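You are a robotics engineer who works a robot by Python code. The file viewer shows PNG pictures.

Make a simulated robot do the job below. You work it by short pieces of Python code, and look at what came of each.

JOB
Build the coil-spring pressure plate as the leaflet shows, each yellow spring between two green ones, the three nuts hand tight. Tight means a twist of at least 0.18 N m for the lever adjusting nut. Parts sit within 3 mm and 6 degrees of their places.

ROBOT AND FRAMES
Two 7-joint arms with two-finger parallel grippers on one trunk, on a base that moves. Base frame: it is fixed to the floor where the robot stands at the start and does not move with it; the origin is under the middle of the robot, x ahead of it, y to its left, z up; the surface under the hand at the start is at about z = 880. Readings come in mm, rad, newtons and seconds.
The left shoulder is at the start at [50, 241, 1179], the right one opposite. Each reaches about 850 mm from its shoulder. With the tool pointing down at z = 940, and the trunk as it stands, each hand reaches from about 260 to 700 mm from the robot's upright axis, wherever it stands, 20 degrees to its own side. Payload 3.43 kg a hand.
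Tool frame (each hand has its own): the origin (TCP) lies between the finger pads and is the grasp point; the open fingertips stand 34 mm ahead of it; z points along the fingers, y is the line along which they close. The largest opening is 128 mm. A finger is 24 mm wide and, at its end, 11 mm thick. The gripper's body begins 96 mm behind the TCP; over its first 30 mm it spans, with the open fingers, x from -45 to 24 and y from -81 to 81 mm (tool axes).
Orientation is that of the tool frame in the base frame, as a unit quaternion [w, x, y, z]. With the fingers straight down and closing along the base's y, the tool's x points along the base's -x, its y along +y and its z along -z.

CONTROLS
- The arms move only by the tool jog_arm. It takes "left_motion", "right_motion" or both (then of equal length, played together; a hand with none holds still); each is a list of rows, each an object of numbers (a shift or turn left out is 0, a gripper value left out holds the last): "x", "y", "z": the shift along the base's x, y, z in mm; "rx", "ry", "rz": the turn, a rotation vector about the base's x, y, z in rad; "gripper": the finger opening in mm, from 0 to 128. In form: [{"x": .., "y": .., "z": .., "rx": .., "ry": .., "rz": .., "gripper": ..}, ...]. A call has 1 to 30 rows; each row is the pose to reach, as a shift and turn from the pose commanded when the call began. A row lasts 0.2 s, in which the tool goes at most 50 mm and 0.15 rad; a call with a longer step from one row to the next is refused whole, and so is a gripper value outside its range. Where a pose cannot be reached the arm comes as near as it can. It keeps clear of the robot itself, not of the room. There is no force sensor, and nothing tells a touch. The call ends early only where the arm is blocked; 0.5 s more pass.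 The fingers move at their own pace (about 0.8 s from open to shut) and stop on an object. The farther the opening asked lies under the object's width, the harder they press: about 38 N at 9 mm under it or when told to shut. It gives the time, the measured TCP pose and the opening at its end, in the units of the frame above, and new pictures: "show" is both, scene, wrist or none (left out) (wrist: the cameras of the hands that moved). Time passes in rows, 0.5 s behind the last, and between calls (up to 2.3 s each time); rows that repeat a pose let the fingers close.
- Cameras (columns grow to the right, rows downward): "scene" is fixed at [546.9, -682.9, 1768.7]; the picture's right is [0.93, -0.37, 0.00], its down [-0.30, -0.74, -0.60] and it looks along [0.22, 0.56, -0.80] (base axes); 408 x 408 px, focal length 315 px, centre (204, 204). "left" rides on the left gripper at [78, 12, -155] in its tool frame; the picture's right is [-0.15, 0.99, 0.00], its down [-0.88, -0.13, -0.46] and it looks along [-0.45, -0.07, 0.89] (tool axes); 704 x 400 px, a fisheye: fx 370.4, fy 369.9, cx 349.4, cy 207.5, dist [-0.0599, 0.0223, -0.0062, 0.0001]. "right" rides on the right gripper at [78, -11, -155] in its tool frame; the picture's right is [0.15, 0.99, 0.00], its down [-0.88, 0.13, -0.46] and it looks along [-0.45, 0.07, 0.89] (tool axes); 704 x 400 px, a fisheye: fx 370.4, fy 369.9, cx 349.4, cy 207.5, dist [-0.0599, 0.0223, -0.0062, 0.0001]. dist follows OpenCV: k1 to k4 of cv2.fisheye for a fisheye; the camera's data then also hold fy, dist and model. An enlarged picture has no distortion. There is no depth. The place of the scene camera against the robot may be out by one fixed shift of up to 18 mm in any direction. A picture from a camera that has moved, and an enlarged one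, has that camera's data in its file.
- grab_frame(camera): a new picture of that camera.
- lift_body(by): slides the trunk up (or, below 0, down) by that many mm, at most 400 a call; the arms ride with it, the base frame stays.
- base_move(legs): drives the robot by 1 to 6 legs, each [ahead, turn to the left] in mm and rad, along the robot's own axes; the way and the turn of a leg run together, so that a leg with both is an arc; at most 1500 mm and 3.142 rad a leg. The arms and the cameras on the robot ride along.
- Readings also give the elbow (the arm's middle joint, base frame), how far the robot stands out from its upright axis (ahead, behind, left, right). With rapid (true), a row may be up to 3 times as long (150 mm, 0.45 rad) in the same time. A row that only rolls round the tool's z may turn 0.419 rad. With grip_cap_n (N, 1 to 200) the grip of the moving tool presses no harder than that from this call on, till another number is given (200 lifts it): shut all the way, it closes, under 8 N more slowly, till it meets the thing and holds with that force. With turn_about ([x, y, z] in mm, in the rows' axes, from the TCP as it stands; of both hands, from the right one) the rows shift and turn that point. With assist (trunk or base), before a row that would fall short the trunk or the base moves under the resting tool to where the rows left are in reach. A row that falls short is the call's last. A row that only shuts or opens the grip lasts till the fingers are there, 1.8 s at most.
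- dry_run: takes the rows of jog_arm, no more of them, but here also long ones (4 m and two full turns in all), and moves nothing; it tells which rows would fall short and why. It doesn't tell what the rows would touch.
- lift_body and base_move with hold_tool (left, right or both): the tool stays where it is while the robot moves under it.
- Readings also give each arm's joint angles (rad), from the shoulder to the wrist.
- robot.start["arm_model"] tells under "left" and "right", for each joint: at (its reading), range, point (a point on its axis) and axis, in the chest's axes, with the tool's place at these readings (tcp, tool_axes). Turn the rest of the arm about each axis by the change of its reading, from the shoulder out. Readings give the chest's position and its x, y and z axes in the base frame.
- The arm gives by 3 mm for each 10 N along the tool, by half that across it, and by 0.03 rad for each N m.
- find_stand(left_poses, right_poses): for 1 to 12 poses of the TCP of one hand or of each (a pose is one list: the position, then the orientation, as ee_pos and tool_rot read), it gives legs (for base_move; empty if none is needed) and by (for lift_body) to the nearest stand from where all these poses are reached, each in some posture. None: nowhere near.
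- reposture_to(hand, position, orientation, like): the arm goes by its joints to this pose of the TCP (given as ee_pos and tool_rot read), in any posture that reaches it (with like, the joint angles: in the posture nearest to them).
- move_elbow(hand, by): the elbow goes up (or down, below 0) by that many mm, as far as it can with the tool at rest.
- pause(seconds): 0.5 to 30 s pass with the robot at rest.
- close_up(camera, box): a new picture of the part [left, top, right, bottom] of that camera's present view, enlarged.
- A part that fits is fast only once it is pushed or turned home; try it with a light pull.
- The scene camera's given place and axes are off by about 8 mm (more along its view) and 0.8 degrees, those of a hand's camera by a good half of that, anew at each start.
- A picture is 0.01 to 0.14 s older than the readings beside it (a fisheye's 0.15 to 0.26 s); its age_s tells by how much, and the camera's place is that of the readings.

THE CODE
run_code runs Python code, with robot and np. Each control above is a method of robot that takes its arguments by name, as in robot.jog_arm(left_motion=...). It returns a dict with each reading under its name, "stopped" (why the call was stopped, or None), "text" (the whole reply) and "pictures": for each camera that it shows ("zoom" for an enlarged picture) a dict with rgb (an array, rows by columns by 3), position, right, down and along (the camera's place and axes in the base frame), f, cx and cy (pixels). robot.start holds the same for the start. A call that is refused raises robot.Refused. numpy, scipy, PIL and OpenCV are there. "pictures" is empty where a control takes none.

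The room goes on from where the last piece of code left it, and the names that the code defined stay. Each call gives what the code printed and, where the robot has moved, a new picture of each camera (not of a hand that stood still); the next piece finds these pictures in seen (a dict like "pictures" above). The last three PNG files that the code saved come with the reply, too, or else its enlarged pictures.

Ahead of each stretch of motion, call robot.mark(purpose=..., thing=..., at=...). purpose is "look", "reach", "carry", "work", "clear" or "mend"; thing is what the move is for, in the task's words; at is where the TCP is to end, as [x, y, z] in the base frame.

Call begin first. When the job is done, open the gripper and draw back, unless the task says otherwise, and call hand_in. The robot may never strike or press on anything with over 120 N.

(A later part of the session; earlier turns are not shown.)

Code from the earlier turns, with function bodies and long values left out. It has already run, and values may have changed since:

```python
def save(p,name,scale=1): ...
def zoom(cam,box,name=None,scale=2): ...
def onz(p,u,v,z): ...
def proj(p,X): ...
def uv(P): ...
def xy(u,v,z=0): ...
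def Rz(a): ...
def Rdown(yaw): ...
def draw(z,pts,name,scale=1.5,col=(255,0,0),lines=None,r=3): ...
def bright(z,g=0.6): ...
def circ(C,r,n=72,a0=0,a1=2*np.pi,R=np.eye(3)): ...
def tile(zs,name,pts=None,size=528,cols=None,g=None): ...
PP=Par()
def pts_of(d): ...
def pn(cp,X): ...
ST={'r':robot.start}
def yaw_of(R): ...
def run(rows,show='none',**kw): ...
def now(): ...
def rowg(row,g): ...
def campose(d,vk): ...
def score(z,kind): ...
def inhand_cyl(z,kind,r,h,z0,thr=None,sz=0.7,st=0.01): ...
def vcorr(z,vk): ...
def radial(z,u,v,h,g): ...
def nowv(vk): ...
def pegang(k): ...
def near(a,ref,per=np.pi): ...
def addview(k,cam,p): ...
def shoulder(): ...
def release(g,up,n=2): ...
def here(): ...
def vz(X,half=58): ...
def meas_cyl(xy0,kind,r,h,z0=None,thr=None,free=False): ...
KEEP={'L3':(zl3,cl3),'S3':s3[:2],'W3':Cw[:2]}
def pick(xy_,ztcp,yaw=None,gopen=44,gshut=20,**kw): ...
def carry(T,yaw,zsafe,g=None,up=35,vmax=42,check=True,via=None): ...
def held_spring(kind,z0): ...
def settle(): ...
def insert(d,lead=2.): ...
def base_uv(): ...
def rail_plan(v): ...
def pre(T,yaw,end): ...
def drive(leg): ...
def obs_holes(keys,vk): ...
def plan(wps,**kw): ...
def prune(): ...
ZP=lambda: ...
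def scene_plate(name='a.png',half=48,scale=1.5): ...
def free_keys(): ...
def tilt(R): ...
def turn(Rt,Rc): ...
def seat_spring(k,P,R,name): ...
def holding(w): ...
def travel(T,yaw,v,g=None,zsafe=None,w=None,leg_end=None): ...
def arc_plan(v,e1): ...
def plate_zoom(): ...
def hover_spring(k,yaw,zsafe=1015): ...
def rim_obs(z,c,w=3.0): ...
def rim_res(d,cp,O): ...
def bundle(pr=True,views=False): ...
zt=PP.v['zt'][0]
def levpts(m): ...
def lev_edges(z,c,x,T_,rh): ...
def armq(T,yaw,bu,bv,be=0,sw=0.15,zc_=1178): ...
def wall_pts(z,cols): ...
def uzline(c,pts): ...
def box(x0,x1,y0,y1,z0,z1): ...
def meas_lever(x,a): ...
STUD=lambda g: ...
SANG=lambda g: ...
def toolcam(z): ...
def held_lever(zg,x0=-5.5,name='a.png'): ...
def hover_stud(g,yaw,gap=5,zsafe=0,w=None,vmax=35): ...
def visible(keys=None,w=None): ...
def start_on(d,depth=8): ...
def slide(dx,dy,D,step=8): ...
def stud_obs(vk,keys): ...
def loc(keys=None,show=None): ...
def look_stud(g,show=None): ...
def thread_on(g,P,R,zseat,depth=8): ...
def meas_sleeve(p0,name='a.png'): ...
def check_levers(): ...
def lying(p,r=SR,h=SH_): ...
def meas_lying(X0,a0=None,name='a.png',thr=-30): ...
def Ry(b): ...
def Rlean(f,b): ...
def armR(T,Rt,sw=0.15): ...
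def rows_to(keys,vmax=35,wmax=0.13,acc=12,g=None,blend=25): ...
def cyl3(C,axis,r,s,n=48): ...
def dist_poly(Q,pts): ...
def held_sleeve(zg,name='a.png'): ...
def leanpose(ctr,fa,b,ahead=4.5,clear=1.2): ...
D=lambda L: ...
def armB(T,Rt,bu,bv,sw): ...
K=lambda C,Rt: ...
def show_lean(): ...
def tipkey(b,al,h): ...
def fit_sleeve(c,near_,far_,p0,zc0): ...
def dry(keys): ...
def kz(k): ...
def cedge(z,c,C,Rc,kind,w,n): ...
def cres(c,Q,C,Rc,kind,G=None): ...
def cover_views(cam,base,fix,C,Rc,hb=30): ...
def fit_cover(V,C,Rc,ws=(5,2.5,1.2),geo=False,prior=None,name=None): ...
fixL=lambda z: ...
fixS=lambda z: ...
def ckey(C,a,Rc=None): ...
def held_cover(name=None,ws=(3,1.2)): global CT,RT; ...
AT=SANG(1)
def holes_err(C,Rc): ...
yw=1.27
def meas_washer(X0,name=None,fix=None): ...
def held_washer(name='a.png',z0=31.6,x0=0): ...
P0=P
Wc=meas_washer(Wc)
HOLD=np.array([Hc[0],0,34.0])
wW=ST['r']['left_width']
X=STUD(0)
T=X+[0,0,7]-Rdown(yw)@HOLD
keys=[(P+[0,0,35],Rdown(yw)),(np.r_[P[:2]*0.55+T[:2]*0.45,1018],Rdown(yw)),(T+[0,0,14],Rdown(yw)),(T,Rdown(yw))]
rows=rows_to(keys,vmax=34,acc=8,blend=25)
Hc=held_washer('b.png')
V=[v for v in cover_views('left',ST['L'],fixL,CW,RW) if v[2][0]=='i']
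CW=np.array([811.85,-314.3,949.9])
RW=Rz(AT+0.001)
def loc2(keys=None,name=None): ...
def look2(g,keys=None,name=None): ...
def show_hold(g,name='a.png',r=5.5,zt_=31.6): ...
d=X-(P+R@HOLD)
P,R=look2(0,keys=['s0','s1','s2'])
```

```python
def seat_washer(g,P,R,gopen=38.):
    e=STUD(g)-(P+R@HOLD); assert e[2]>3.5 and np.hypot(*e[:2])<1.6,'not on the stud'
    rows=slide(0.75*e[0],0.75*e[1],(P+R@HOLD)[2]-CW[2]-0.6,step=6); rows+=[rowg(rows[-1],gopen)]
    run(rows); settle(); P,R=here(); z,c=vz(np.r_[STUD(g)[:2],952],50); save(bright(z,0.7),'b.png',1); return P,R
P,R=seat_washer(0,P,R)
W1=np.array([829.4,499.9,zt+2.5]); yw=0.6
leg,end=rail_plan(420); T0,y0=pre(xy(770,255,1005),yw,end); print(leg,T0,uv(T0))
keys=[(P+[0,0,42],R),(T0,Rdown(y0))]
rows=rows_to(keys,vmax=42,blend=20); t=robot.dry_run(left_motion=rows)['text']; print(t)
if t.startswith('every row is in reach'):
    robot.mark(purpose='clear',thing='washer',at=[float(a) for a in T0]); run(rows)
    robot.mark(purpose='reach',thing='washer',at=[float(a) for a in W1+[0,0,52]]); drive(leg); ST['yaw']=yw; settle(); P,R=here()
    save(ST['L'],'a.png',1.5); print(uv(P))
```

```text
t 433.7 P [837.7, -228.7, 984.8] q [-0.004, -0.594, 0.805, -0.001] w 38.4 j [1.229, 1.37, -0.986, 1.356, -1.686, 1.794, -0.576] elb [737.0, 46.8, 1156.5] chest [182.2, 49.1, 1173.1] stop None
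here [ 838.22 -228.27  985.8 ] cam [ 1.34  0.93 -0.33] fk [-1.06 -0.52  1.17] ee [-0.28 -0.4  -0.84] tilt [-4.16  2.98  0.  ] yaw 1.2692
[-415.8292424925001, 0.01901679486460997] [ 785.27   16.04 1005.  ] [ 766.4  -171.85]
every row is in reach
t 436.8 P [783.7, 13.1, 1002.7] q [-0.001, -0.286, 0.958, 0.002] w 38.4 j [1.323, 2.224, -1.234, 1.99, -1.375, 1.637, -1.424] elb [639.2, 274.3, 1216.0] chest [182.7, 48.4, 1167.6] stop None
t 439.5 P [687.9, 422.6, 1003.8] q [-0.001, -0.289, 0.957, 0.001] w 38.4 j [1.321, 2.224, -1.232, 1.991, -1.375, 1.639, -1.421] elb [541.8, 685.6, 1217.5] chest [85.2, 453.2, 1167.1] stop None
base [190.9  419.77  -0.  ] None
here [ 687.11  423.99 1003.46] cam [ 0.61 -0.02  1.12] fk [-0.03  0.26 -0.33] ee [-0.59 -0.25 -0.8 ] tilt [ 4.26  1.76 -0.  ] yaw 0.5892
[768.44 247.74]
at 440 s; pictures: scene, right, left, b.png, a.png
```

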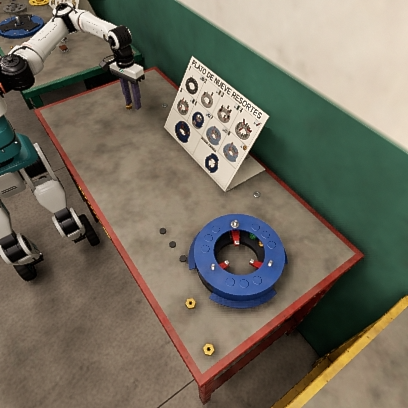

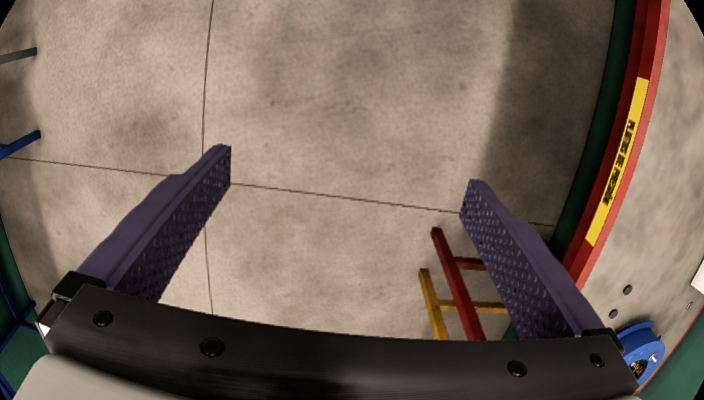

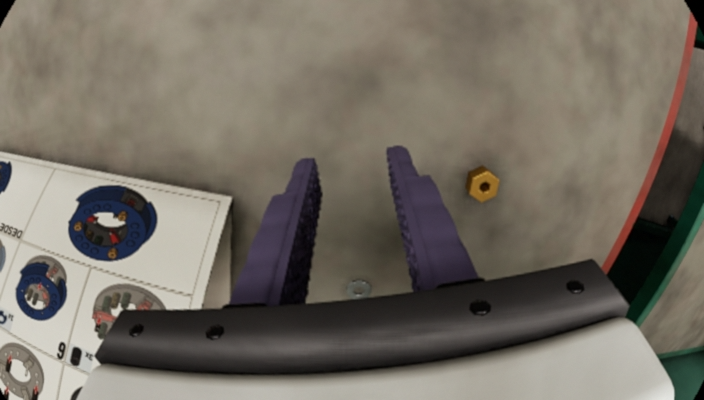

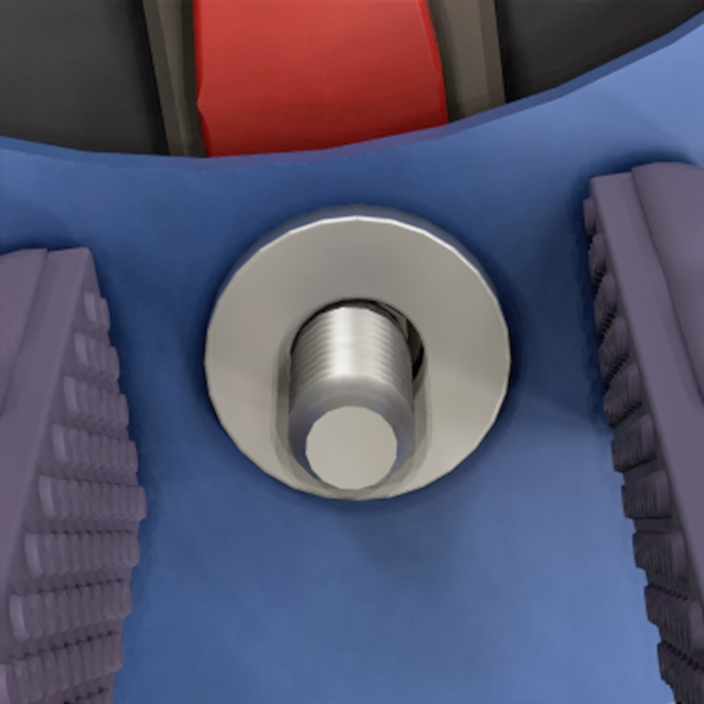

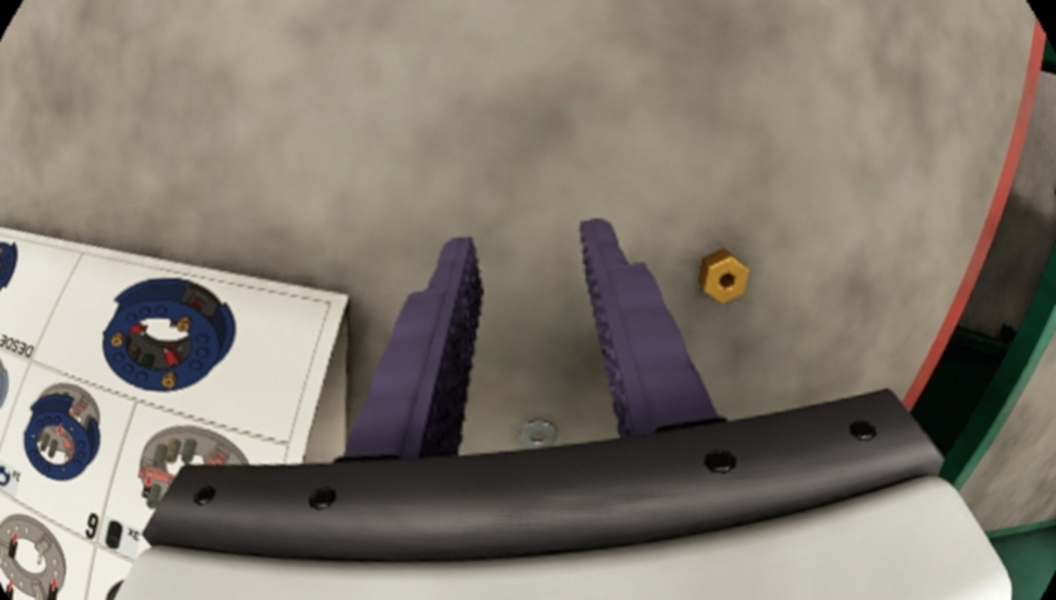

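```python
N1=np.array([675,537,zt+13]); z,c=vz(N1,28); KEEP['N1b']=(z,c); save(bright(z,0.7),'b.png',1.3)
z,c=vz(W1,28); print(proj(c,W1)); save(bright(z,0.7),'c.png',0.7)
ZTT=880.8
T=np.r_[W1[:2],ZTT+34+14]
keys=[(T+[0,0,22],Rdown(yw)),(T,Rdown(yw))]
rows=rows_to(keys,vmax=36,acc=10,blend=20); t=robot.dry_run(left_motion=rows)['text']; print(t)
if t.startswith('every row is in reach'):
    run(rows); settle(); P,R=here(); W1[2]=ZTT+2.5; Wc=meas_washer(W1,'a.png'); print('in tool',R.T@(Wc-P))
```

```text
[[350.33 345.53]]
every row is in reach
t 442.2 P [830.0, 499.6, 927.5] q [-0.001, -0.294, 0.956, 0.0] w 38.4 j [1.325, 2.075, -1.518, 1.361, -1.419, 1.436, -1.932] elb [576.6, 653.2, 1201.5] chest [85.4, 455.4, 1167.0] stop None
here [829.8  498.75 927.53] cam [0.81 0.32 0.09] fk [-0.74 -0.51 -0.43] ee [-0.08  0.19  0.34] tilt [-0.48 -2.39  0.  ] yaw 0.5967
washer [831.12 499.7  883.3 ] 12.5 0.02 hole [831.11 499.7  883.3 ] 5.53 0.02
in tool [-1.55  0.12 44.23]
at 443 s; pictures: scene, left, b.png, c.png, a.png
```

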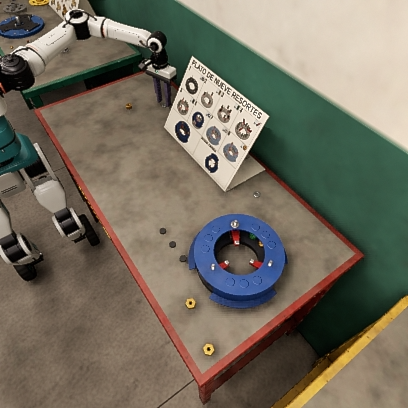

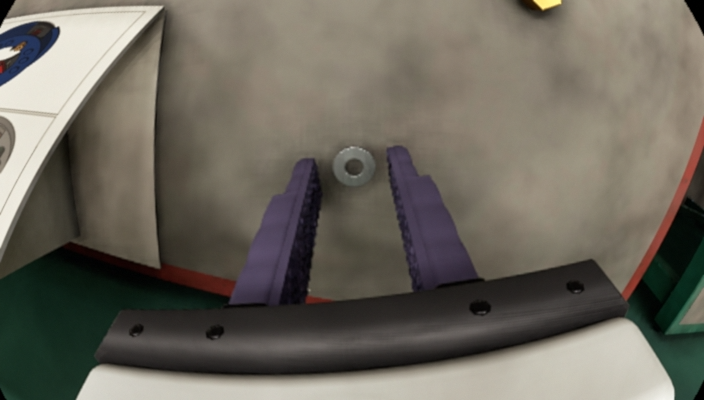

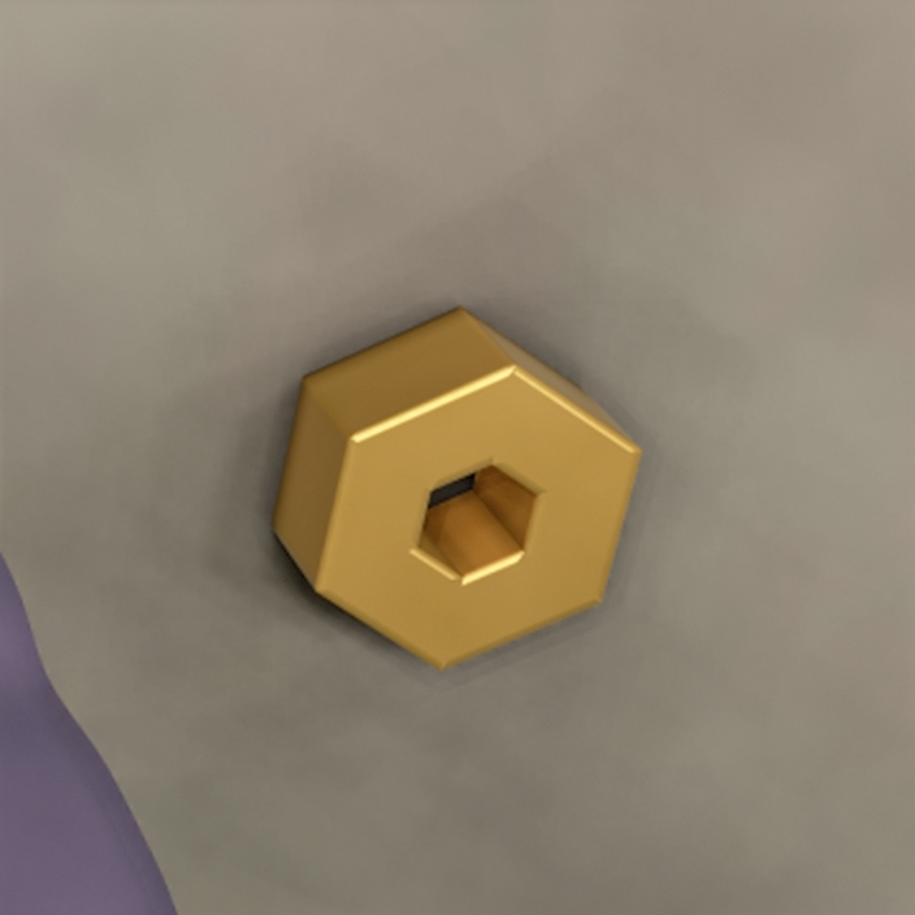

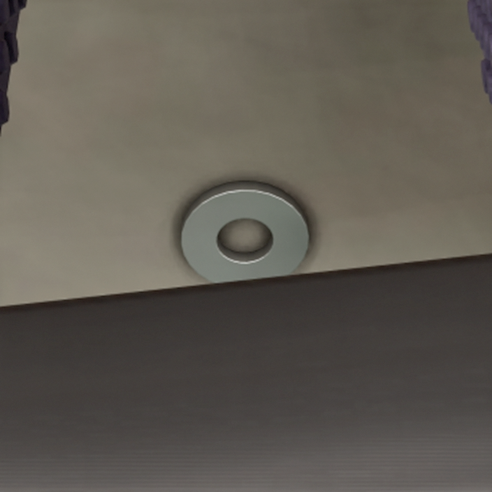

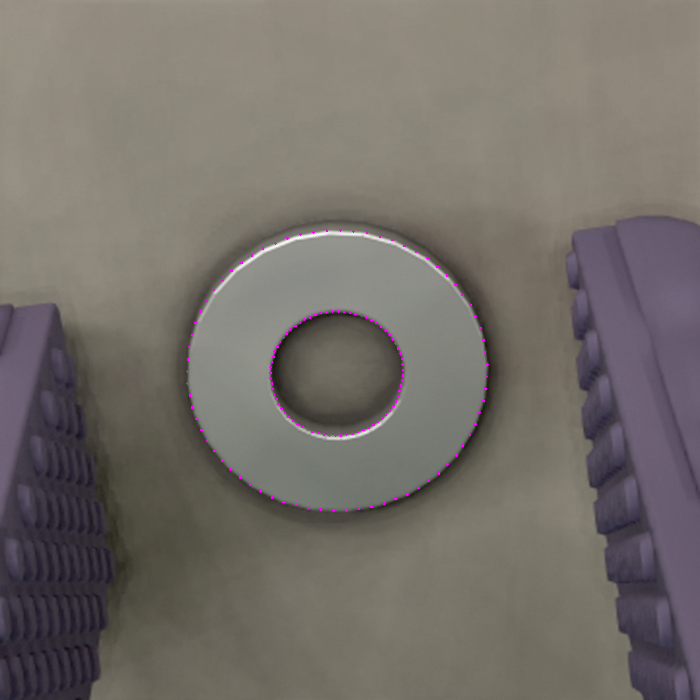

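```python
def pick_washer(Wc,yw):
    global HOLD,wW
    T=np.r_[Wc[:2],Wc[2]+31.5-1.8]
    robot.mark(purpose='reach',thing='washer',at=[float(a) for a in T])
    rows=rows_to([(T+[0,0,6],Rdown(yw)),(T,Rdown(yw))],vmax=9,acc=4,blend=3); rows+=[rowg(rows[-1],20)]
    run(rows); settle(); P,R=here(); Hc=held_washer('b.png'); HOLD=np.array([Hc[0],0,34.0]); wW=ST['r']['left_width']; assert 22.5<wW<25
    return P,R
P,R=pick_washer(Wc,yw)
yw=2.3; X=STUD(1); Tt=X+[0,0,24]-Rdown(yw)@HOLD
leg,end=rail_plan(-150); T0,y0=pre(Tt,yw,end); print(leg,uv(T0))
keys=[(P+[0,0,40],R),(xy(790,245,1000),Rdown(1.2)),(T0,Rdown(y0))]
rows=rows_to(keys,vmax=36,acc=8,blend=30); t=robot.dry_run(left_motion=rows)['text']; print(t,len(rows))
if t.startswith('every row is in reach'):
    robot.mark(purpose='carry',thing='washer',at=[float(a) for a in Tt]); run(rows); holding(wW)
    drive(leg); holding(wW); ST['yaw']=yw; settle(); Hc=held_washer('b.png'); P,R=look2(1,name='c.png'); show_hold(1)
```

```text
t 444.3 P [830.7, 499.5, 913.3] q [-0.002, -0.298, 0.954, 0.0] w 23.9 j [1.342, 2.068, -1.559, 1.353, -1.421, 1.41, -1.929] elb [575.9, 652.0, 1195.2] chest [84.3, 454.5, 1165.0] stop None
here [830.57 499.42 913.95] cam [1.25 0.27 0.66] fk [-1.21 -0.29 -0.18] ee [-0.04  0.02 -0.48] tilt [-1.07 -1.16  0.  ] yaw 0.6054
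held washer [ 0.08 -0.03 31.6 ] 5.54 0.01
[571.2446478417305, -0.004429188846574909] [625.51  75.05]
every row is in reach 19
t 449.0 P [587.7, 223.1, 1027.4] q [0.001, 0.912, -0.409, 0.0] w 23.9 j [1.15, 1.518, -0.806, 1.993, -1.445, 1.89, 0.974] elb [637.4, 503.0, 1165.3] chest [84.3, 454.5, 1165.4] stop None
t 452.3 P [714.8, -343.8, 1029.2] q [0.002, 0.911, -0.413, 0.001] w 23.9 j [1.15, 1.52, -0.805, 1.991, -1.445, 1.89, 0.981] elb [770.9, -64.2, 1165.8] chest [214.6, -102.7, 1166.3] stop None
base [ 183.89 -150.95   -0.02] None
held washer [ 0.14  0.03 31.6 ] 5.71 0.02
here [ 715.51 -345.2  1028.14] cam [ 0.67 -0.7   0.01] fk [ 0.48 -0.04 -0.14] ee [-1.15  0.74  0.12] tilt [-1.72  2.37 -0.  ] yaw 2.2873
s0 [-1.33 -0.64  0.  ] 3.47 0.01  | s2 [-1.25 -0.13  0.  ] 3.46 0.03  | 
loc2 pts 2 res [-1.11  0.13 -0.46  1.4 ] edges 335 0.06 n [ 0.08  0.36  0.54  0.83 -0.72  0.13] P [ 716.37 -345.41 1028.72] tilt [-0.89  1.64 -0.  ]
to stud top [  5.53   9.91 -25.55] in tool axes [ -3.83 -10.72  25.53] yaw 2.287
at 453 s; pictures: scene, right, left, b.png, c.png, a.png
```

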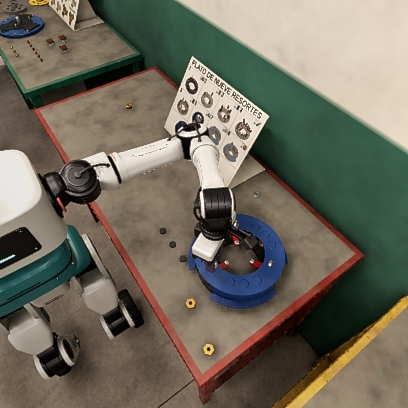

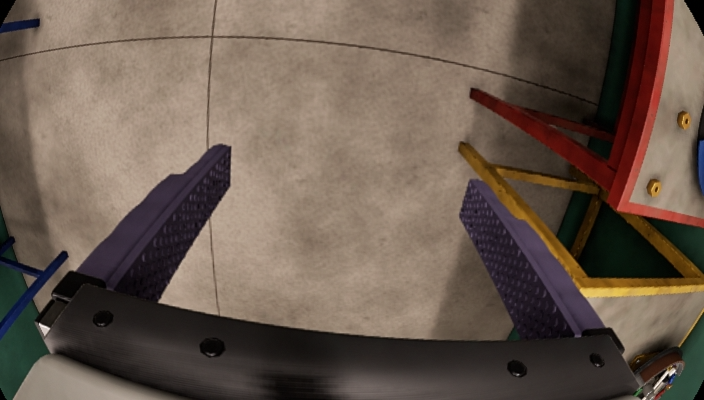

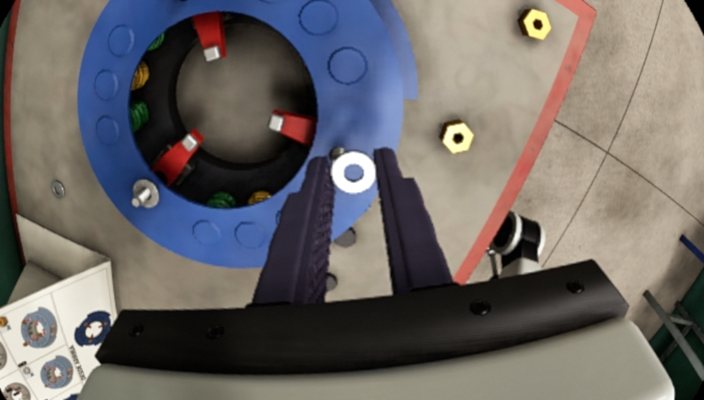

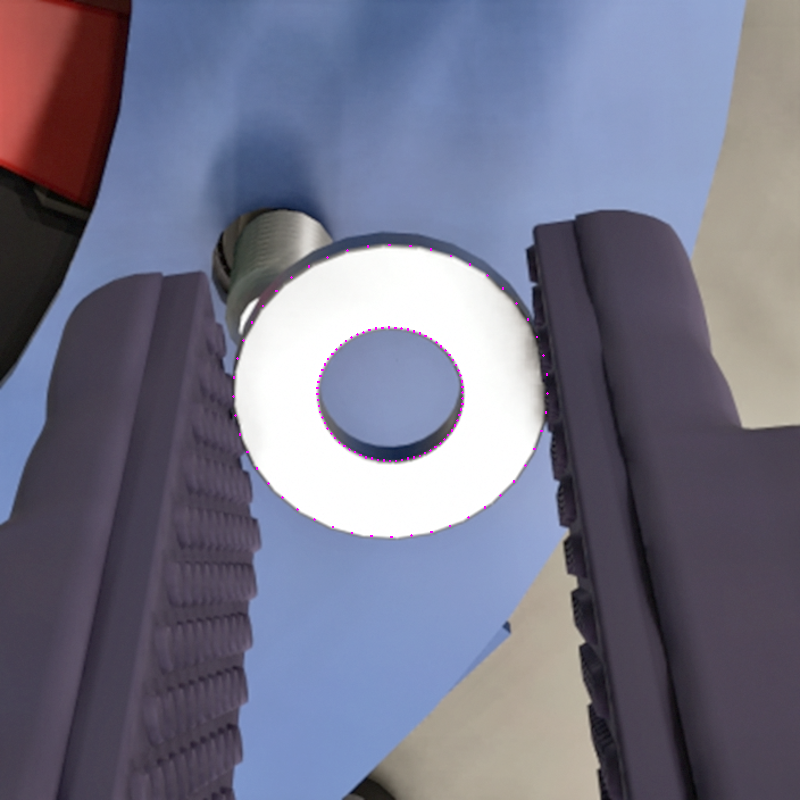

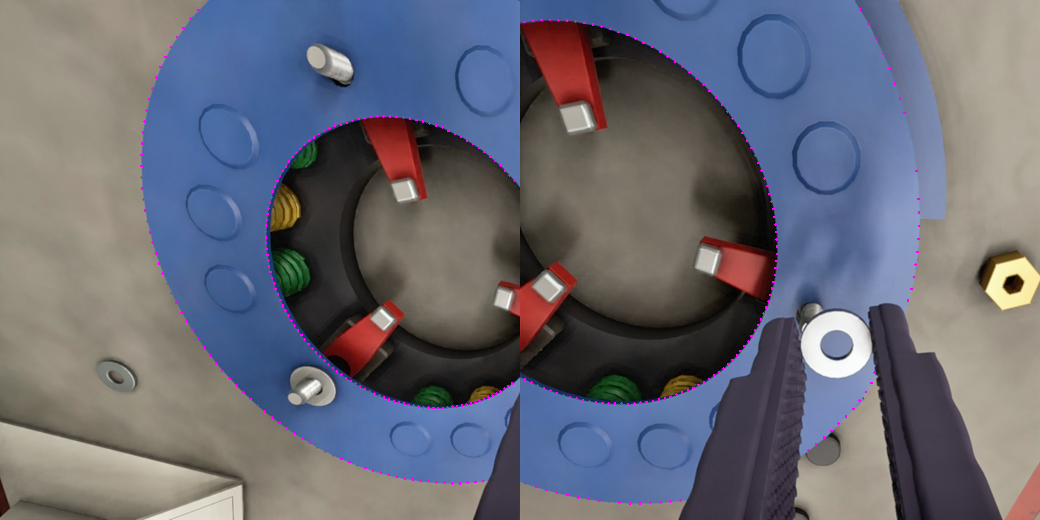

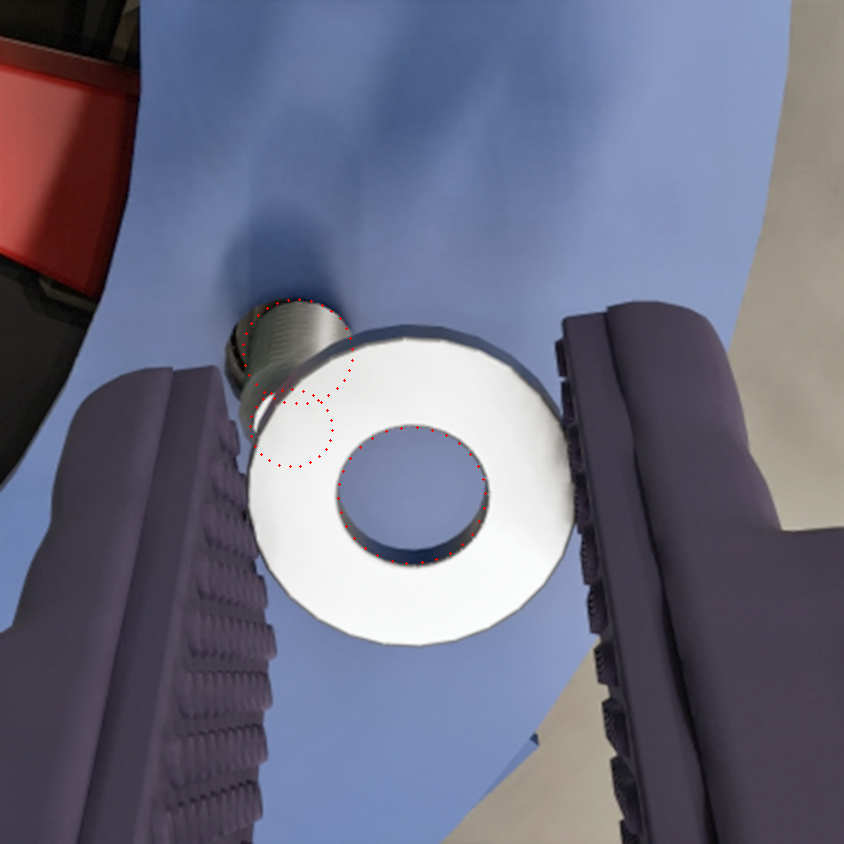

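```python
cL=fixL(ST['L'])
N2=onz(cL,457,137,ZTT+15); N3=onz(cL,535,24,ZTT+15); W3=onz(cL,57,189,ZTT+2.5); print(N2,uv(N2),N3,uv(N3),W3,uv(W3))
for k,Xn in (('N2b',N2),('N3b',N3)): KEEP[k]=vz(Xn,26)
def put_washer(g,P,R):
    d=STUD(g)-(P+R@HOLD)
    if d[2]<-9 or np.hypot(*d[:2])>3.5:
        run(rows_to([(P+d+[0,0,9],R),(P+d+[0,0,4],R)],vmax=14,acc=6,blend=3)); settle(); P,R=look2(g); d=STUD(g)-(P+R@HOLD)
    assert np.hypot(*d[:2])<3.5 and -9<d[2]<-1.5
    run(start_on(d,6)); holding(wW); settle(); P,R=look2(g); show_hold(g)
    return seat_washer(g,P,R)
P,R=put_washer(1,P,R)
```

```text
[ 638.24 -387.21  895.8 ] [ 527.37 -528.35] [ 641.65 -512.58  895.8 ] [ 500.77 -650.91] [ 986.36 -104.13  883.3 ] [ 933.   -336.54]
t 454.7 P [721.0, -334.3, 1006.1] q [0.001, 0.91, -0.414, 0.0] w 23.9 j [1.094, 1.602, -0.848, 2.032, -1.447, 1.782, 0.942] elb [766.0, -41.4, 1175.3] chest [215.6, -104.9, 1165.9] stop None
here [ 720.58 -334.15 1005.89] cam [0.02 0.64 0.43] fk [-0.31 -0.13 -0.71] ee [ 0.29 -0.51  0.28] tilt [-1.65  1.46  0.  ] yaw 2.2877
s0 [-0.75 -0.    0.  ] 3.48 0.02  | s2 [-0.47 -0.03  0.  ] 3.48 0.02  | 
loc2 pts 2 res [-1.49 -0.09 -0.73  1.18] edges 289 0.05 n [ 0.54 -0.96 -0.59  1.01  0.18 -0.04] P [ 721.1 -334.3 1005.8] tilt [-0.64  1.65 -0.  ]
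to stud top [ 0.8  -1.21 -2.64] in tool axes [1.43 0.19 2.63] yaw 2.288
t 456.4 P [721.0, -335.8, 996.4] q [0.001, 0.91, -0.414, 0.0] w 23.9 j [1.079, 1.604, -0.862, 2.03, -1.459, 1.754, 0.937] elb [767.6, -44.4, 1174.4] chest [215.7, -105.0, 1165.9] stop None
here [ 721.86 -335.19  997.06] cam [0.97 0.93 0.22] fk [-0.28 -0.47  0.18] ee [-0.69 -0.47 -0.39] tilt [-2.1   1.15  0.  ] yaw 2.2848
s0 [-0.54 -0.62  0.  ] 3.47 0.02  | s2 [-0.72 -0.27  0.  ] 3.47 0.02  | 
loc2 pts 2 res [-0.88  0.41 -1.36  1.64] edges 280 0.05 n [-0.47 -1.21  0.22  0.83  0.47  1.11] P [ 722.22 -335.39  997.57] tilt [-1.28  1.62 -0.  ]
to stud top [-0.32 -0.1   5.6 ] in tool axes [-0.13  0.32 -5.6 ] yaw 2.286
t 458.4 P [722.5, -336.1, 985.5] q [0.001, 0.91, -0.414, 0.0] w 37.9 j [1.054, 1.611, -0.883, 2.032, -1.475, 1.714, 0.93] elb [765.6, -39.2, 1175.3] chest [215.6, -104.9, 1165.9] stop None
here [ 722.82 -335.8   985.04] cam [ 0.28  0.38 -0.08] fk [ 0.07 -0.12 -0.44] ee [-0.35 -0.26  0.52] tilt [ 0.52  3.86 -0.  ] yaw 2.2865
at 459 s; pictures: scene, left, a.png, b.png
```

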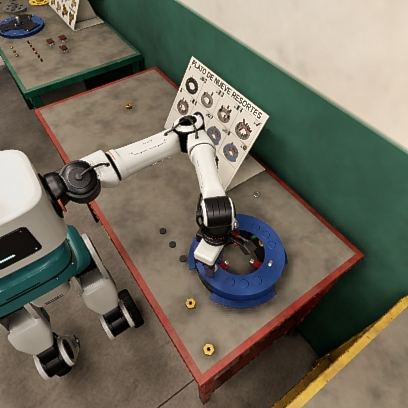

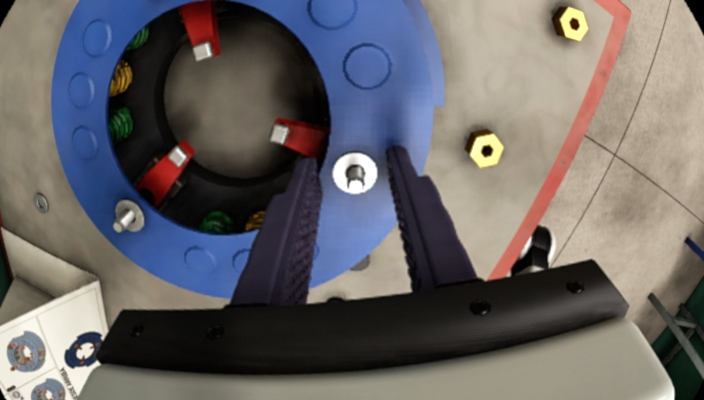

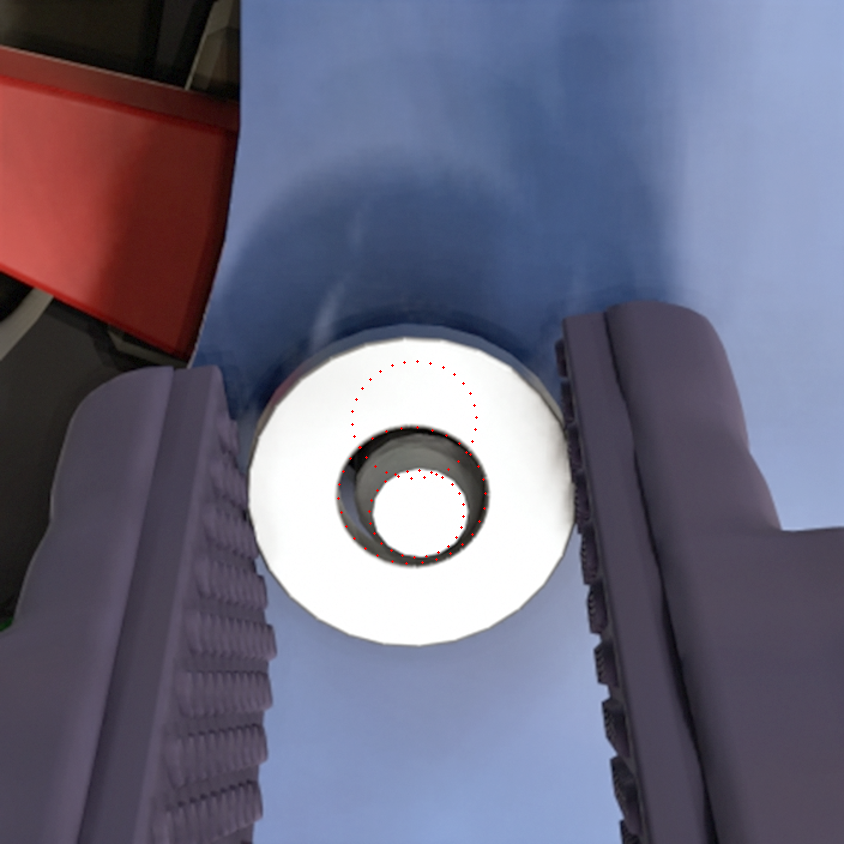

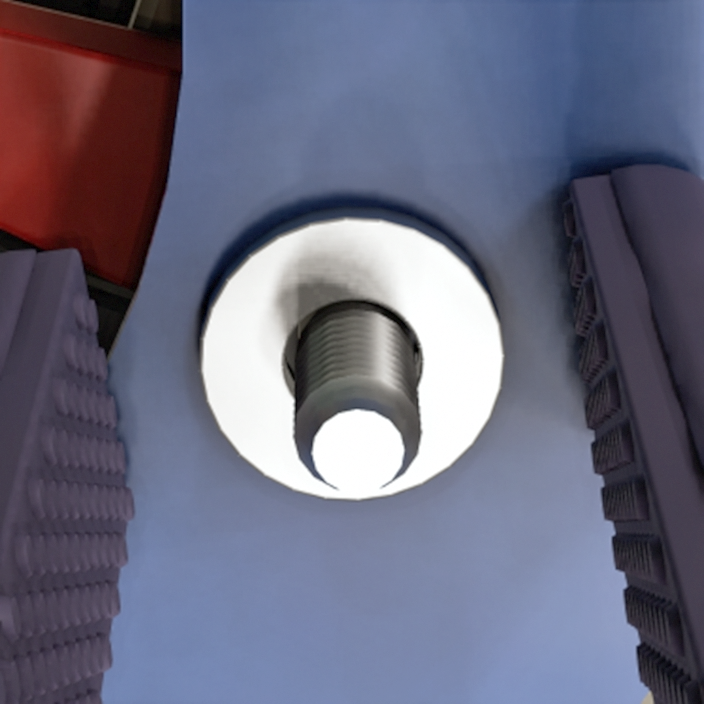

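```python
yw=1.81; T=np.r_[W3[:2],ZTT+34+14]
keys=[(P+[0,0,42],R),(np.r_[T[:2]+[-45,-50],1022],Rdown(yw)),(T+[0,0,35],Rdown(yw)),(T,Rdown(yw))]
rows=rows_to(keys,vmax=42,acc=12,blend=25); t=robot.dry_run(left_motion=rows)['text']; print(t,len(rows))
for k_ in keys[1:]:
    o=armR(*k_); print(np.round(o[0],2),np.round(np.r_[uv(o[1]),o[1][2]]))
if t.startswith('every row is in reach'):
    robot.mark(purpose='reach',thing='washer',at=[float(a) for a in T])
    run(rows); ST['yaw']=yw; settle(); P,R=here(); Wc=meas_washer(W3,'a.png'); print('in tool',R.T@(Wc-P))
```

```text
every row is in reach 14
[ 0.98  2.01 -1.02  1.41 -1.33  1.62 -0.51] [ 714. -123. 1240.]
[ 1.2   1.96 -1.31  1.2  -1.41  1.54 -0.72] [ 721. -124. 1206.]
[ 1.34  1.94 -1.48  1.21 -1.45  1.48 -0.71] [ 722. -123. 1189.]
t 462.0 P [986.8, -105.4, 928.4] q [0.002, 0.787, -0.617, 0.0] w 37.9 j [1.131, 1.951, -1.395, 1.206, -1.33, 1.408, -0.731] elb [730.6, 46.9, 1208.8] chest [215.4, -104.9, 1163.4] stop None
here [ 987.08 -104.76  929.36] cam [0.89 0.62 0.95] fk [-0.53 -0.05 -0.46] ee [-0.36 -0.57 -0.49] tilt [-3.4  1.4  0. ] yaw 1.8097
washer [ 985.57 -102.9   883.3 ] 12.51 0.02 hole [ 985.54 -102.88  883.3 ] 5.53 0.01
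in tool [-2.3   0.93 46.05]
at 463 s; pictures: scene, left, a.png
```

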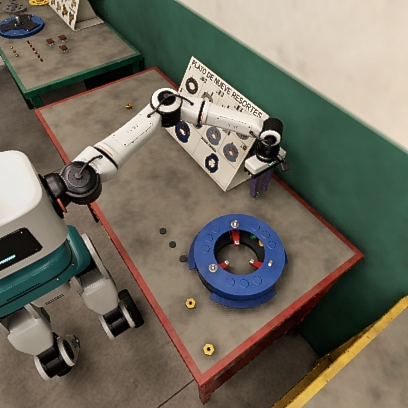

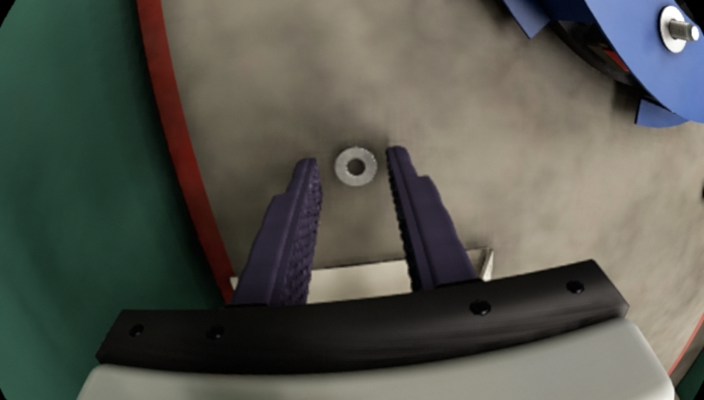

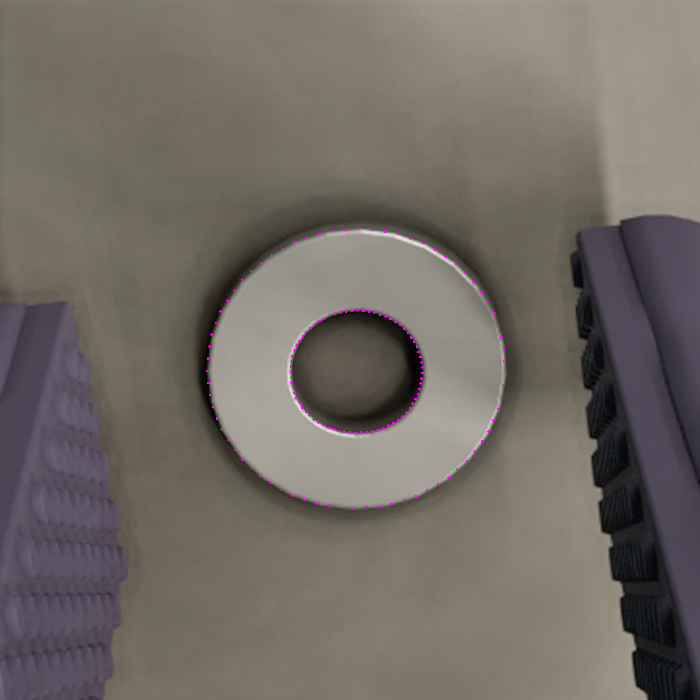

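```python
P,R=pick_washer(Wc,yw)
yw=0.4; X=STUD(2); T=X+[0,0,5.5]-Rdown(yw)@HOLD
keys=[(P+[-3,-6,45],R),(np.r_[P[:2]*0.62+T[:2]*0.38,1020],Rdown(1.4)),(T+[0,0,15],Rdown(yw)),(T,Rdown(yw))]
rows=rows_to(keys,vmax=34,acc=8,blend=25); t=robot.dry_run(left_motion=rows)['text']; print(t,len(rows))
if t.startswith('every row is in reach'):
    robot.mark(purpose='carry',thing='washer',at=[float(a) for a in T]); run(rows); holding(wW); ST['yaw']=yw
    settle(); Hc=held_washer('b.png'); P,R=look2(2); show_hold(2)
```

```text
t 464.1 P [984.3, -102.2, 914.6] q [0.002, 0.788, -0.616, 0.002] w 23.9 j [1.131, 1.955, -1.447, 1.22, -1.312, 1.358, -0.731] elb [729.7, 48.2, 1208.7] chest [214.9, -104.9, 1163.4] stop None
here [ 984.59 -102.41  914.35] cam [ 0.49  0.88 -0.78] fk [-0.32 -0.96  0.56] ee [-0.17  0.08  0.22] tilt [-1.29  0.47  0.  ] yaw 1.81
held washer [ 0.46 -0.13 31.6 ] 5.53 0.01
every row is in reach 18
t 468.5 P [873.3, -382.7, 1005.9] q [-0.001, -0.199, 0.98, -0.004] w 23.9 j [1.161, 1.353, -0.81, 1.339, -1.744, 1.892, -1.464] elb [771.1, -116.9, 1146.6] chest [215.3, -104.7, 1169.0] stop None
held washer [ 0.48 -0.14 31.6 ] 5.55 0.02
here [ 874.03 -381.91 1006.6 ] cam [1.01 0.66 0.5 ] fk [-0.37  0.17  0.03] ee [-0.64 -0.83 -0.53] tilt [-4.82 -1.62 -0.  ] yaw 0.4018
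s0 [-0.93 -0.26  0.  ] 3.48 0.02  | 
loc2 pts 1 res [0.52 0.33] edges 276 0.05 n [-0.23 -0.54 -0.19 -0.81 -0.51  0.15] P [ 874.89 -381.91 1006.93] tilt [-5.63 -2.13 -0.  ]
to stud top [-0.56 -0.89 -3.77] in tool axes [ 0.86 -0.58  3.77] yaw 0.402
at 469 s; pictures: scene, left, b.png, a.png
```

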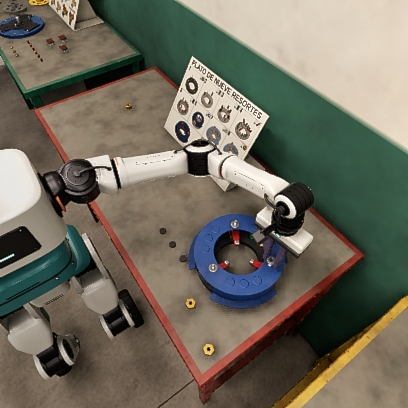

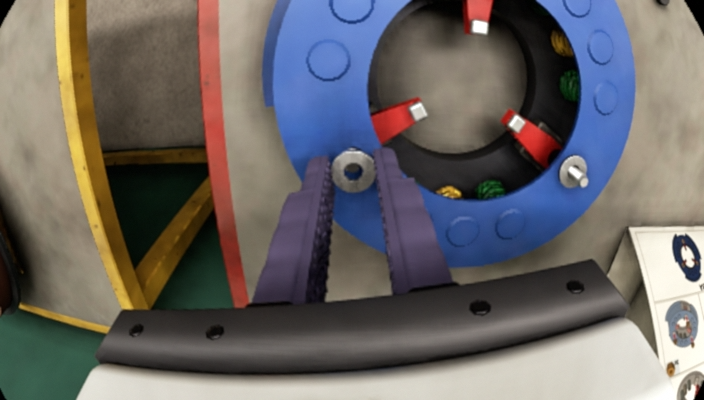

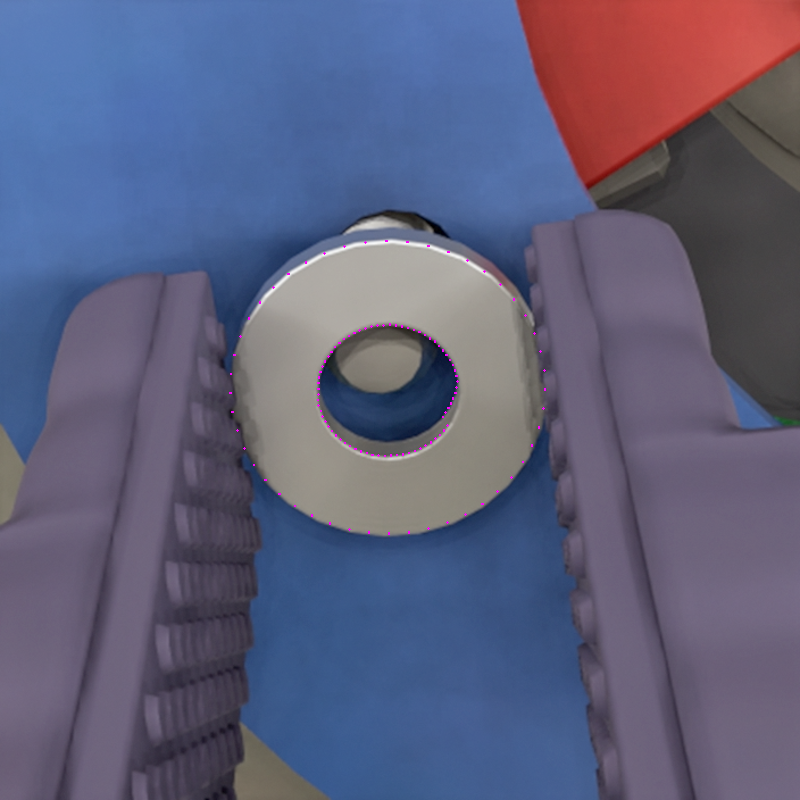

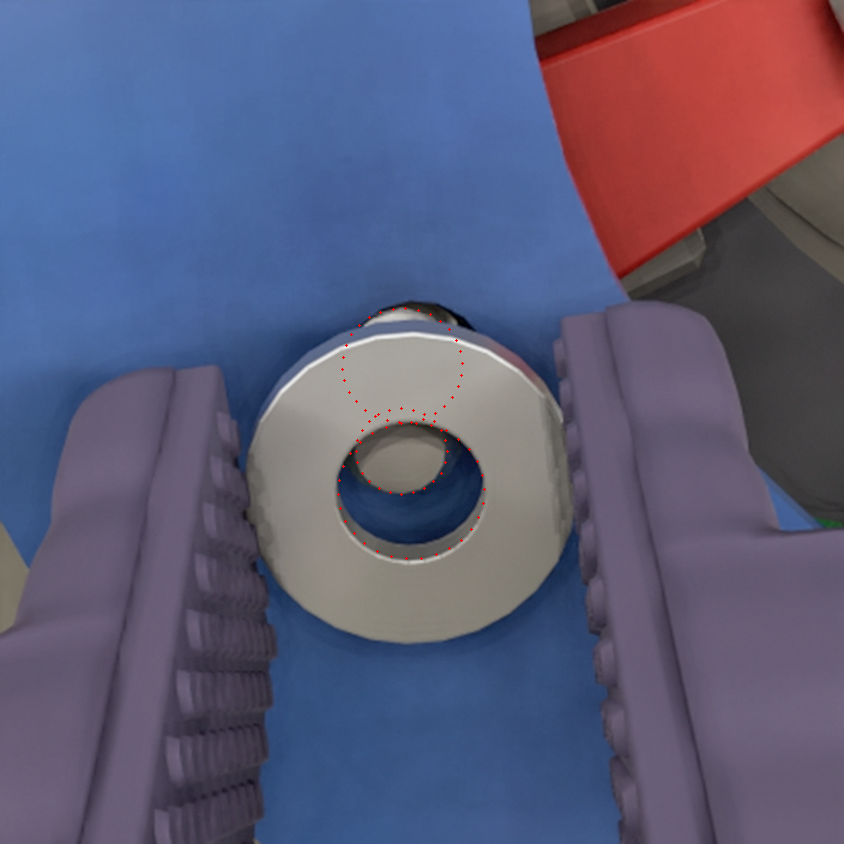

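```python
P,R=put_washer(2,P,R)
tile([KEEP['N2b'][0],KEEP['N3b'][0]],'c.png',size=704)
```

```text
t 470.3 P [872.1, -382.2, 996.5] q [-0.001, -0.2, 0.98, -0.004] w 23.9 j [1.134, 1.36, -0.815, 1.349, -1.733, 1.862, -1.457] elb [770.7, -110.3, 1148.9] chest [215.4, -104.7, 1169.0] stop None
here [ 873.03 -382.46  996.74] cam [ 1.13 -0.39  0.02] fk [-0.19  0.17  0.05] ee [-0.94  0.22 -0.07] tilt [-7.52 -0.45 -0.01] yaw 0.4021
s0 [-1.06 -0.33  0.  ] 3.47 0.01  | 
loc2 pts 1 res [0.42 0.36] edges 273 0.05 n [-0.46 -0.13  0.18  1.41 -1.44  0.13] P [ 873.92 -382.74  997.08] tilt [-6.11 -1.89 -0.  ]
to stud top [ 0.42 -0.05  6.09] in tool axes [-0.37 -0.25 -6.09] yaw 0.402
t 472.3 P [873.9, -384.1, 983.6] q [-0.002, -0.2, 0.98, -0.003] w 38.1 j [1.107, 1.363, -0.826, 1.351, -1.726, 1.824, -1.457] elb [770.6, -107.1, 1142.8] chest [215.4, -104.7, 1169.0] stop None
here [ 873.53 -384.22  984.46] cam [0.55 0.05 0.75] fk [-0.91 -0.13 -0.06] ee [ 0.36  0.08 -0.69] tilt [-5.73 -0.62 -0.  ] yaw 0.402
at 473 s; pictures: scene, left, a.png, b.png, c.png
```

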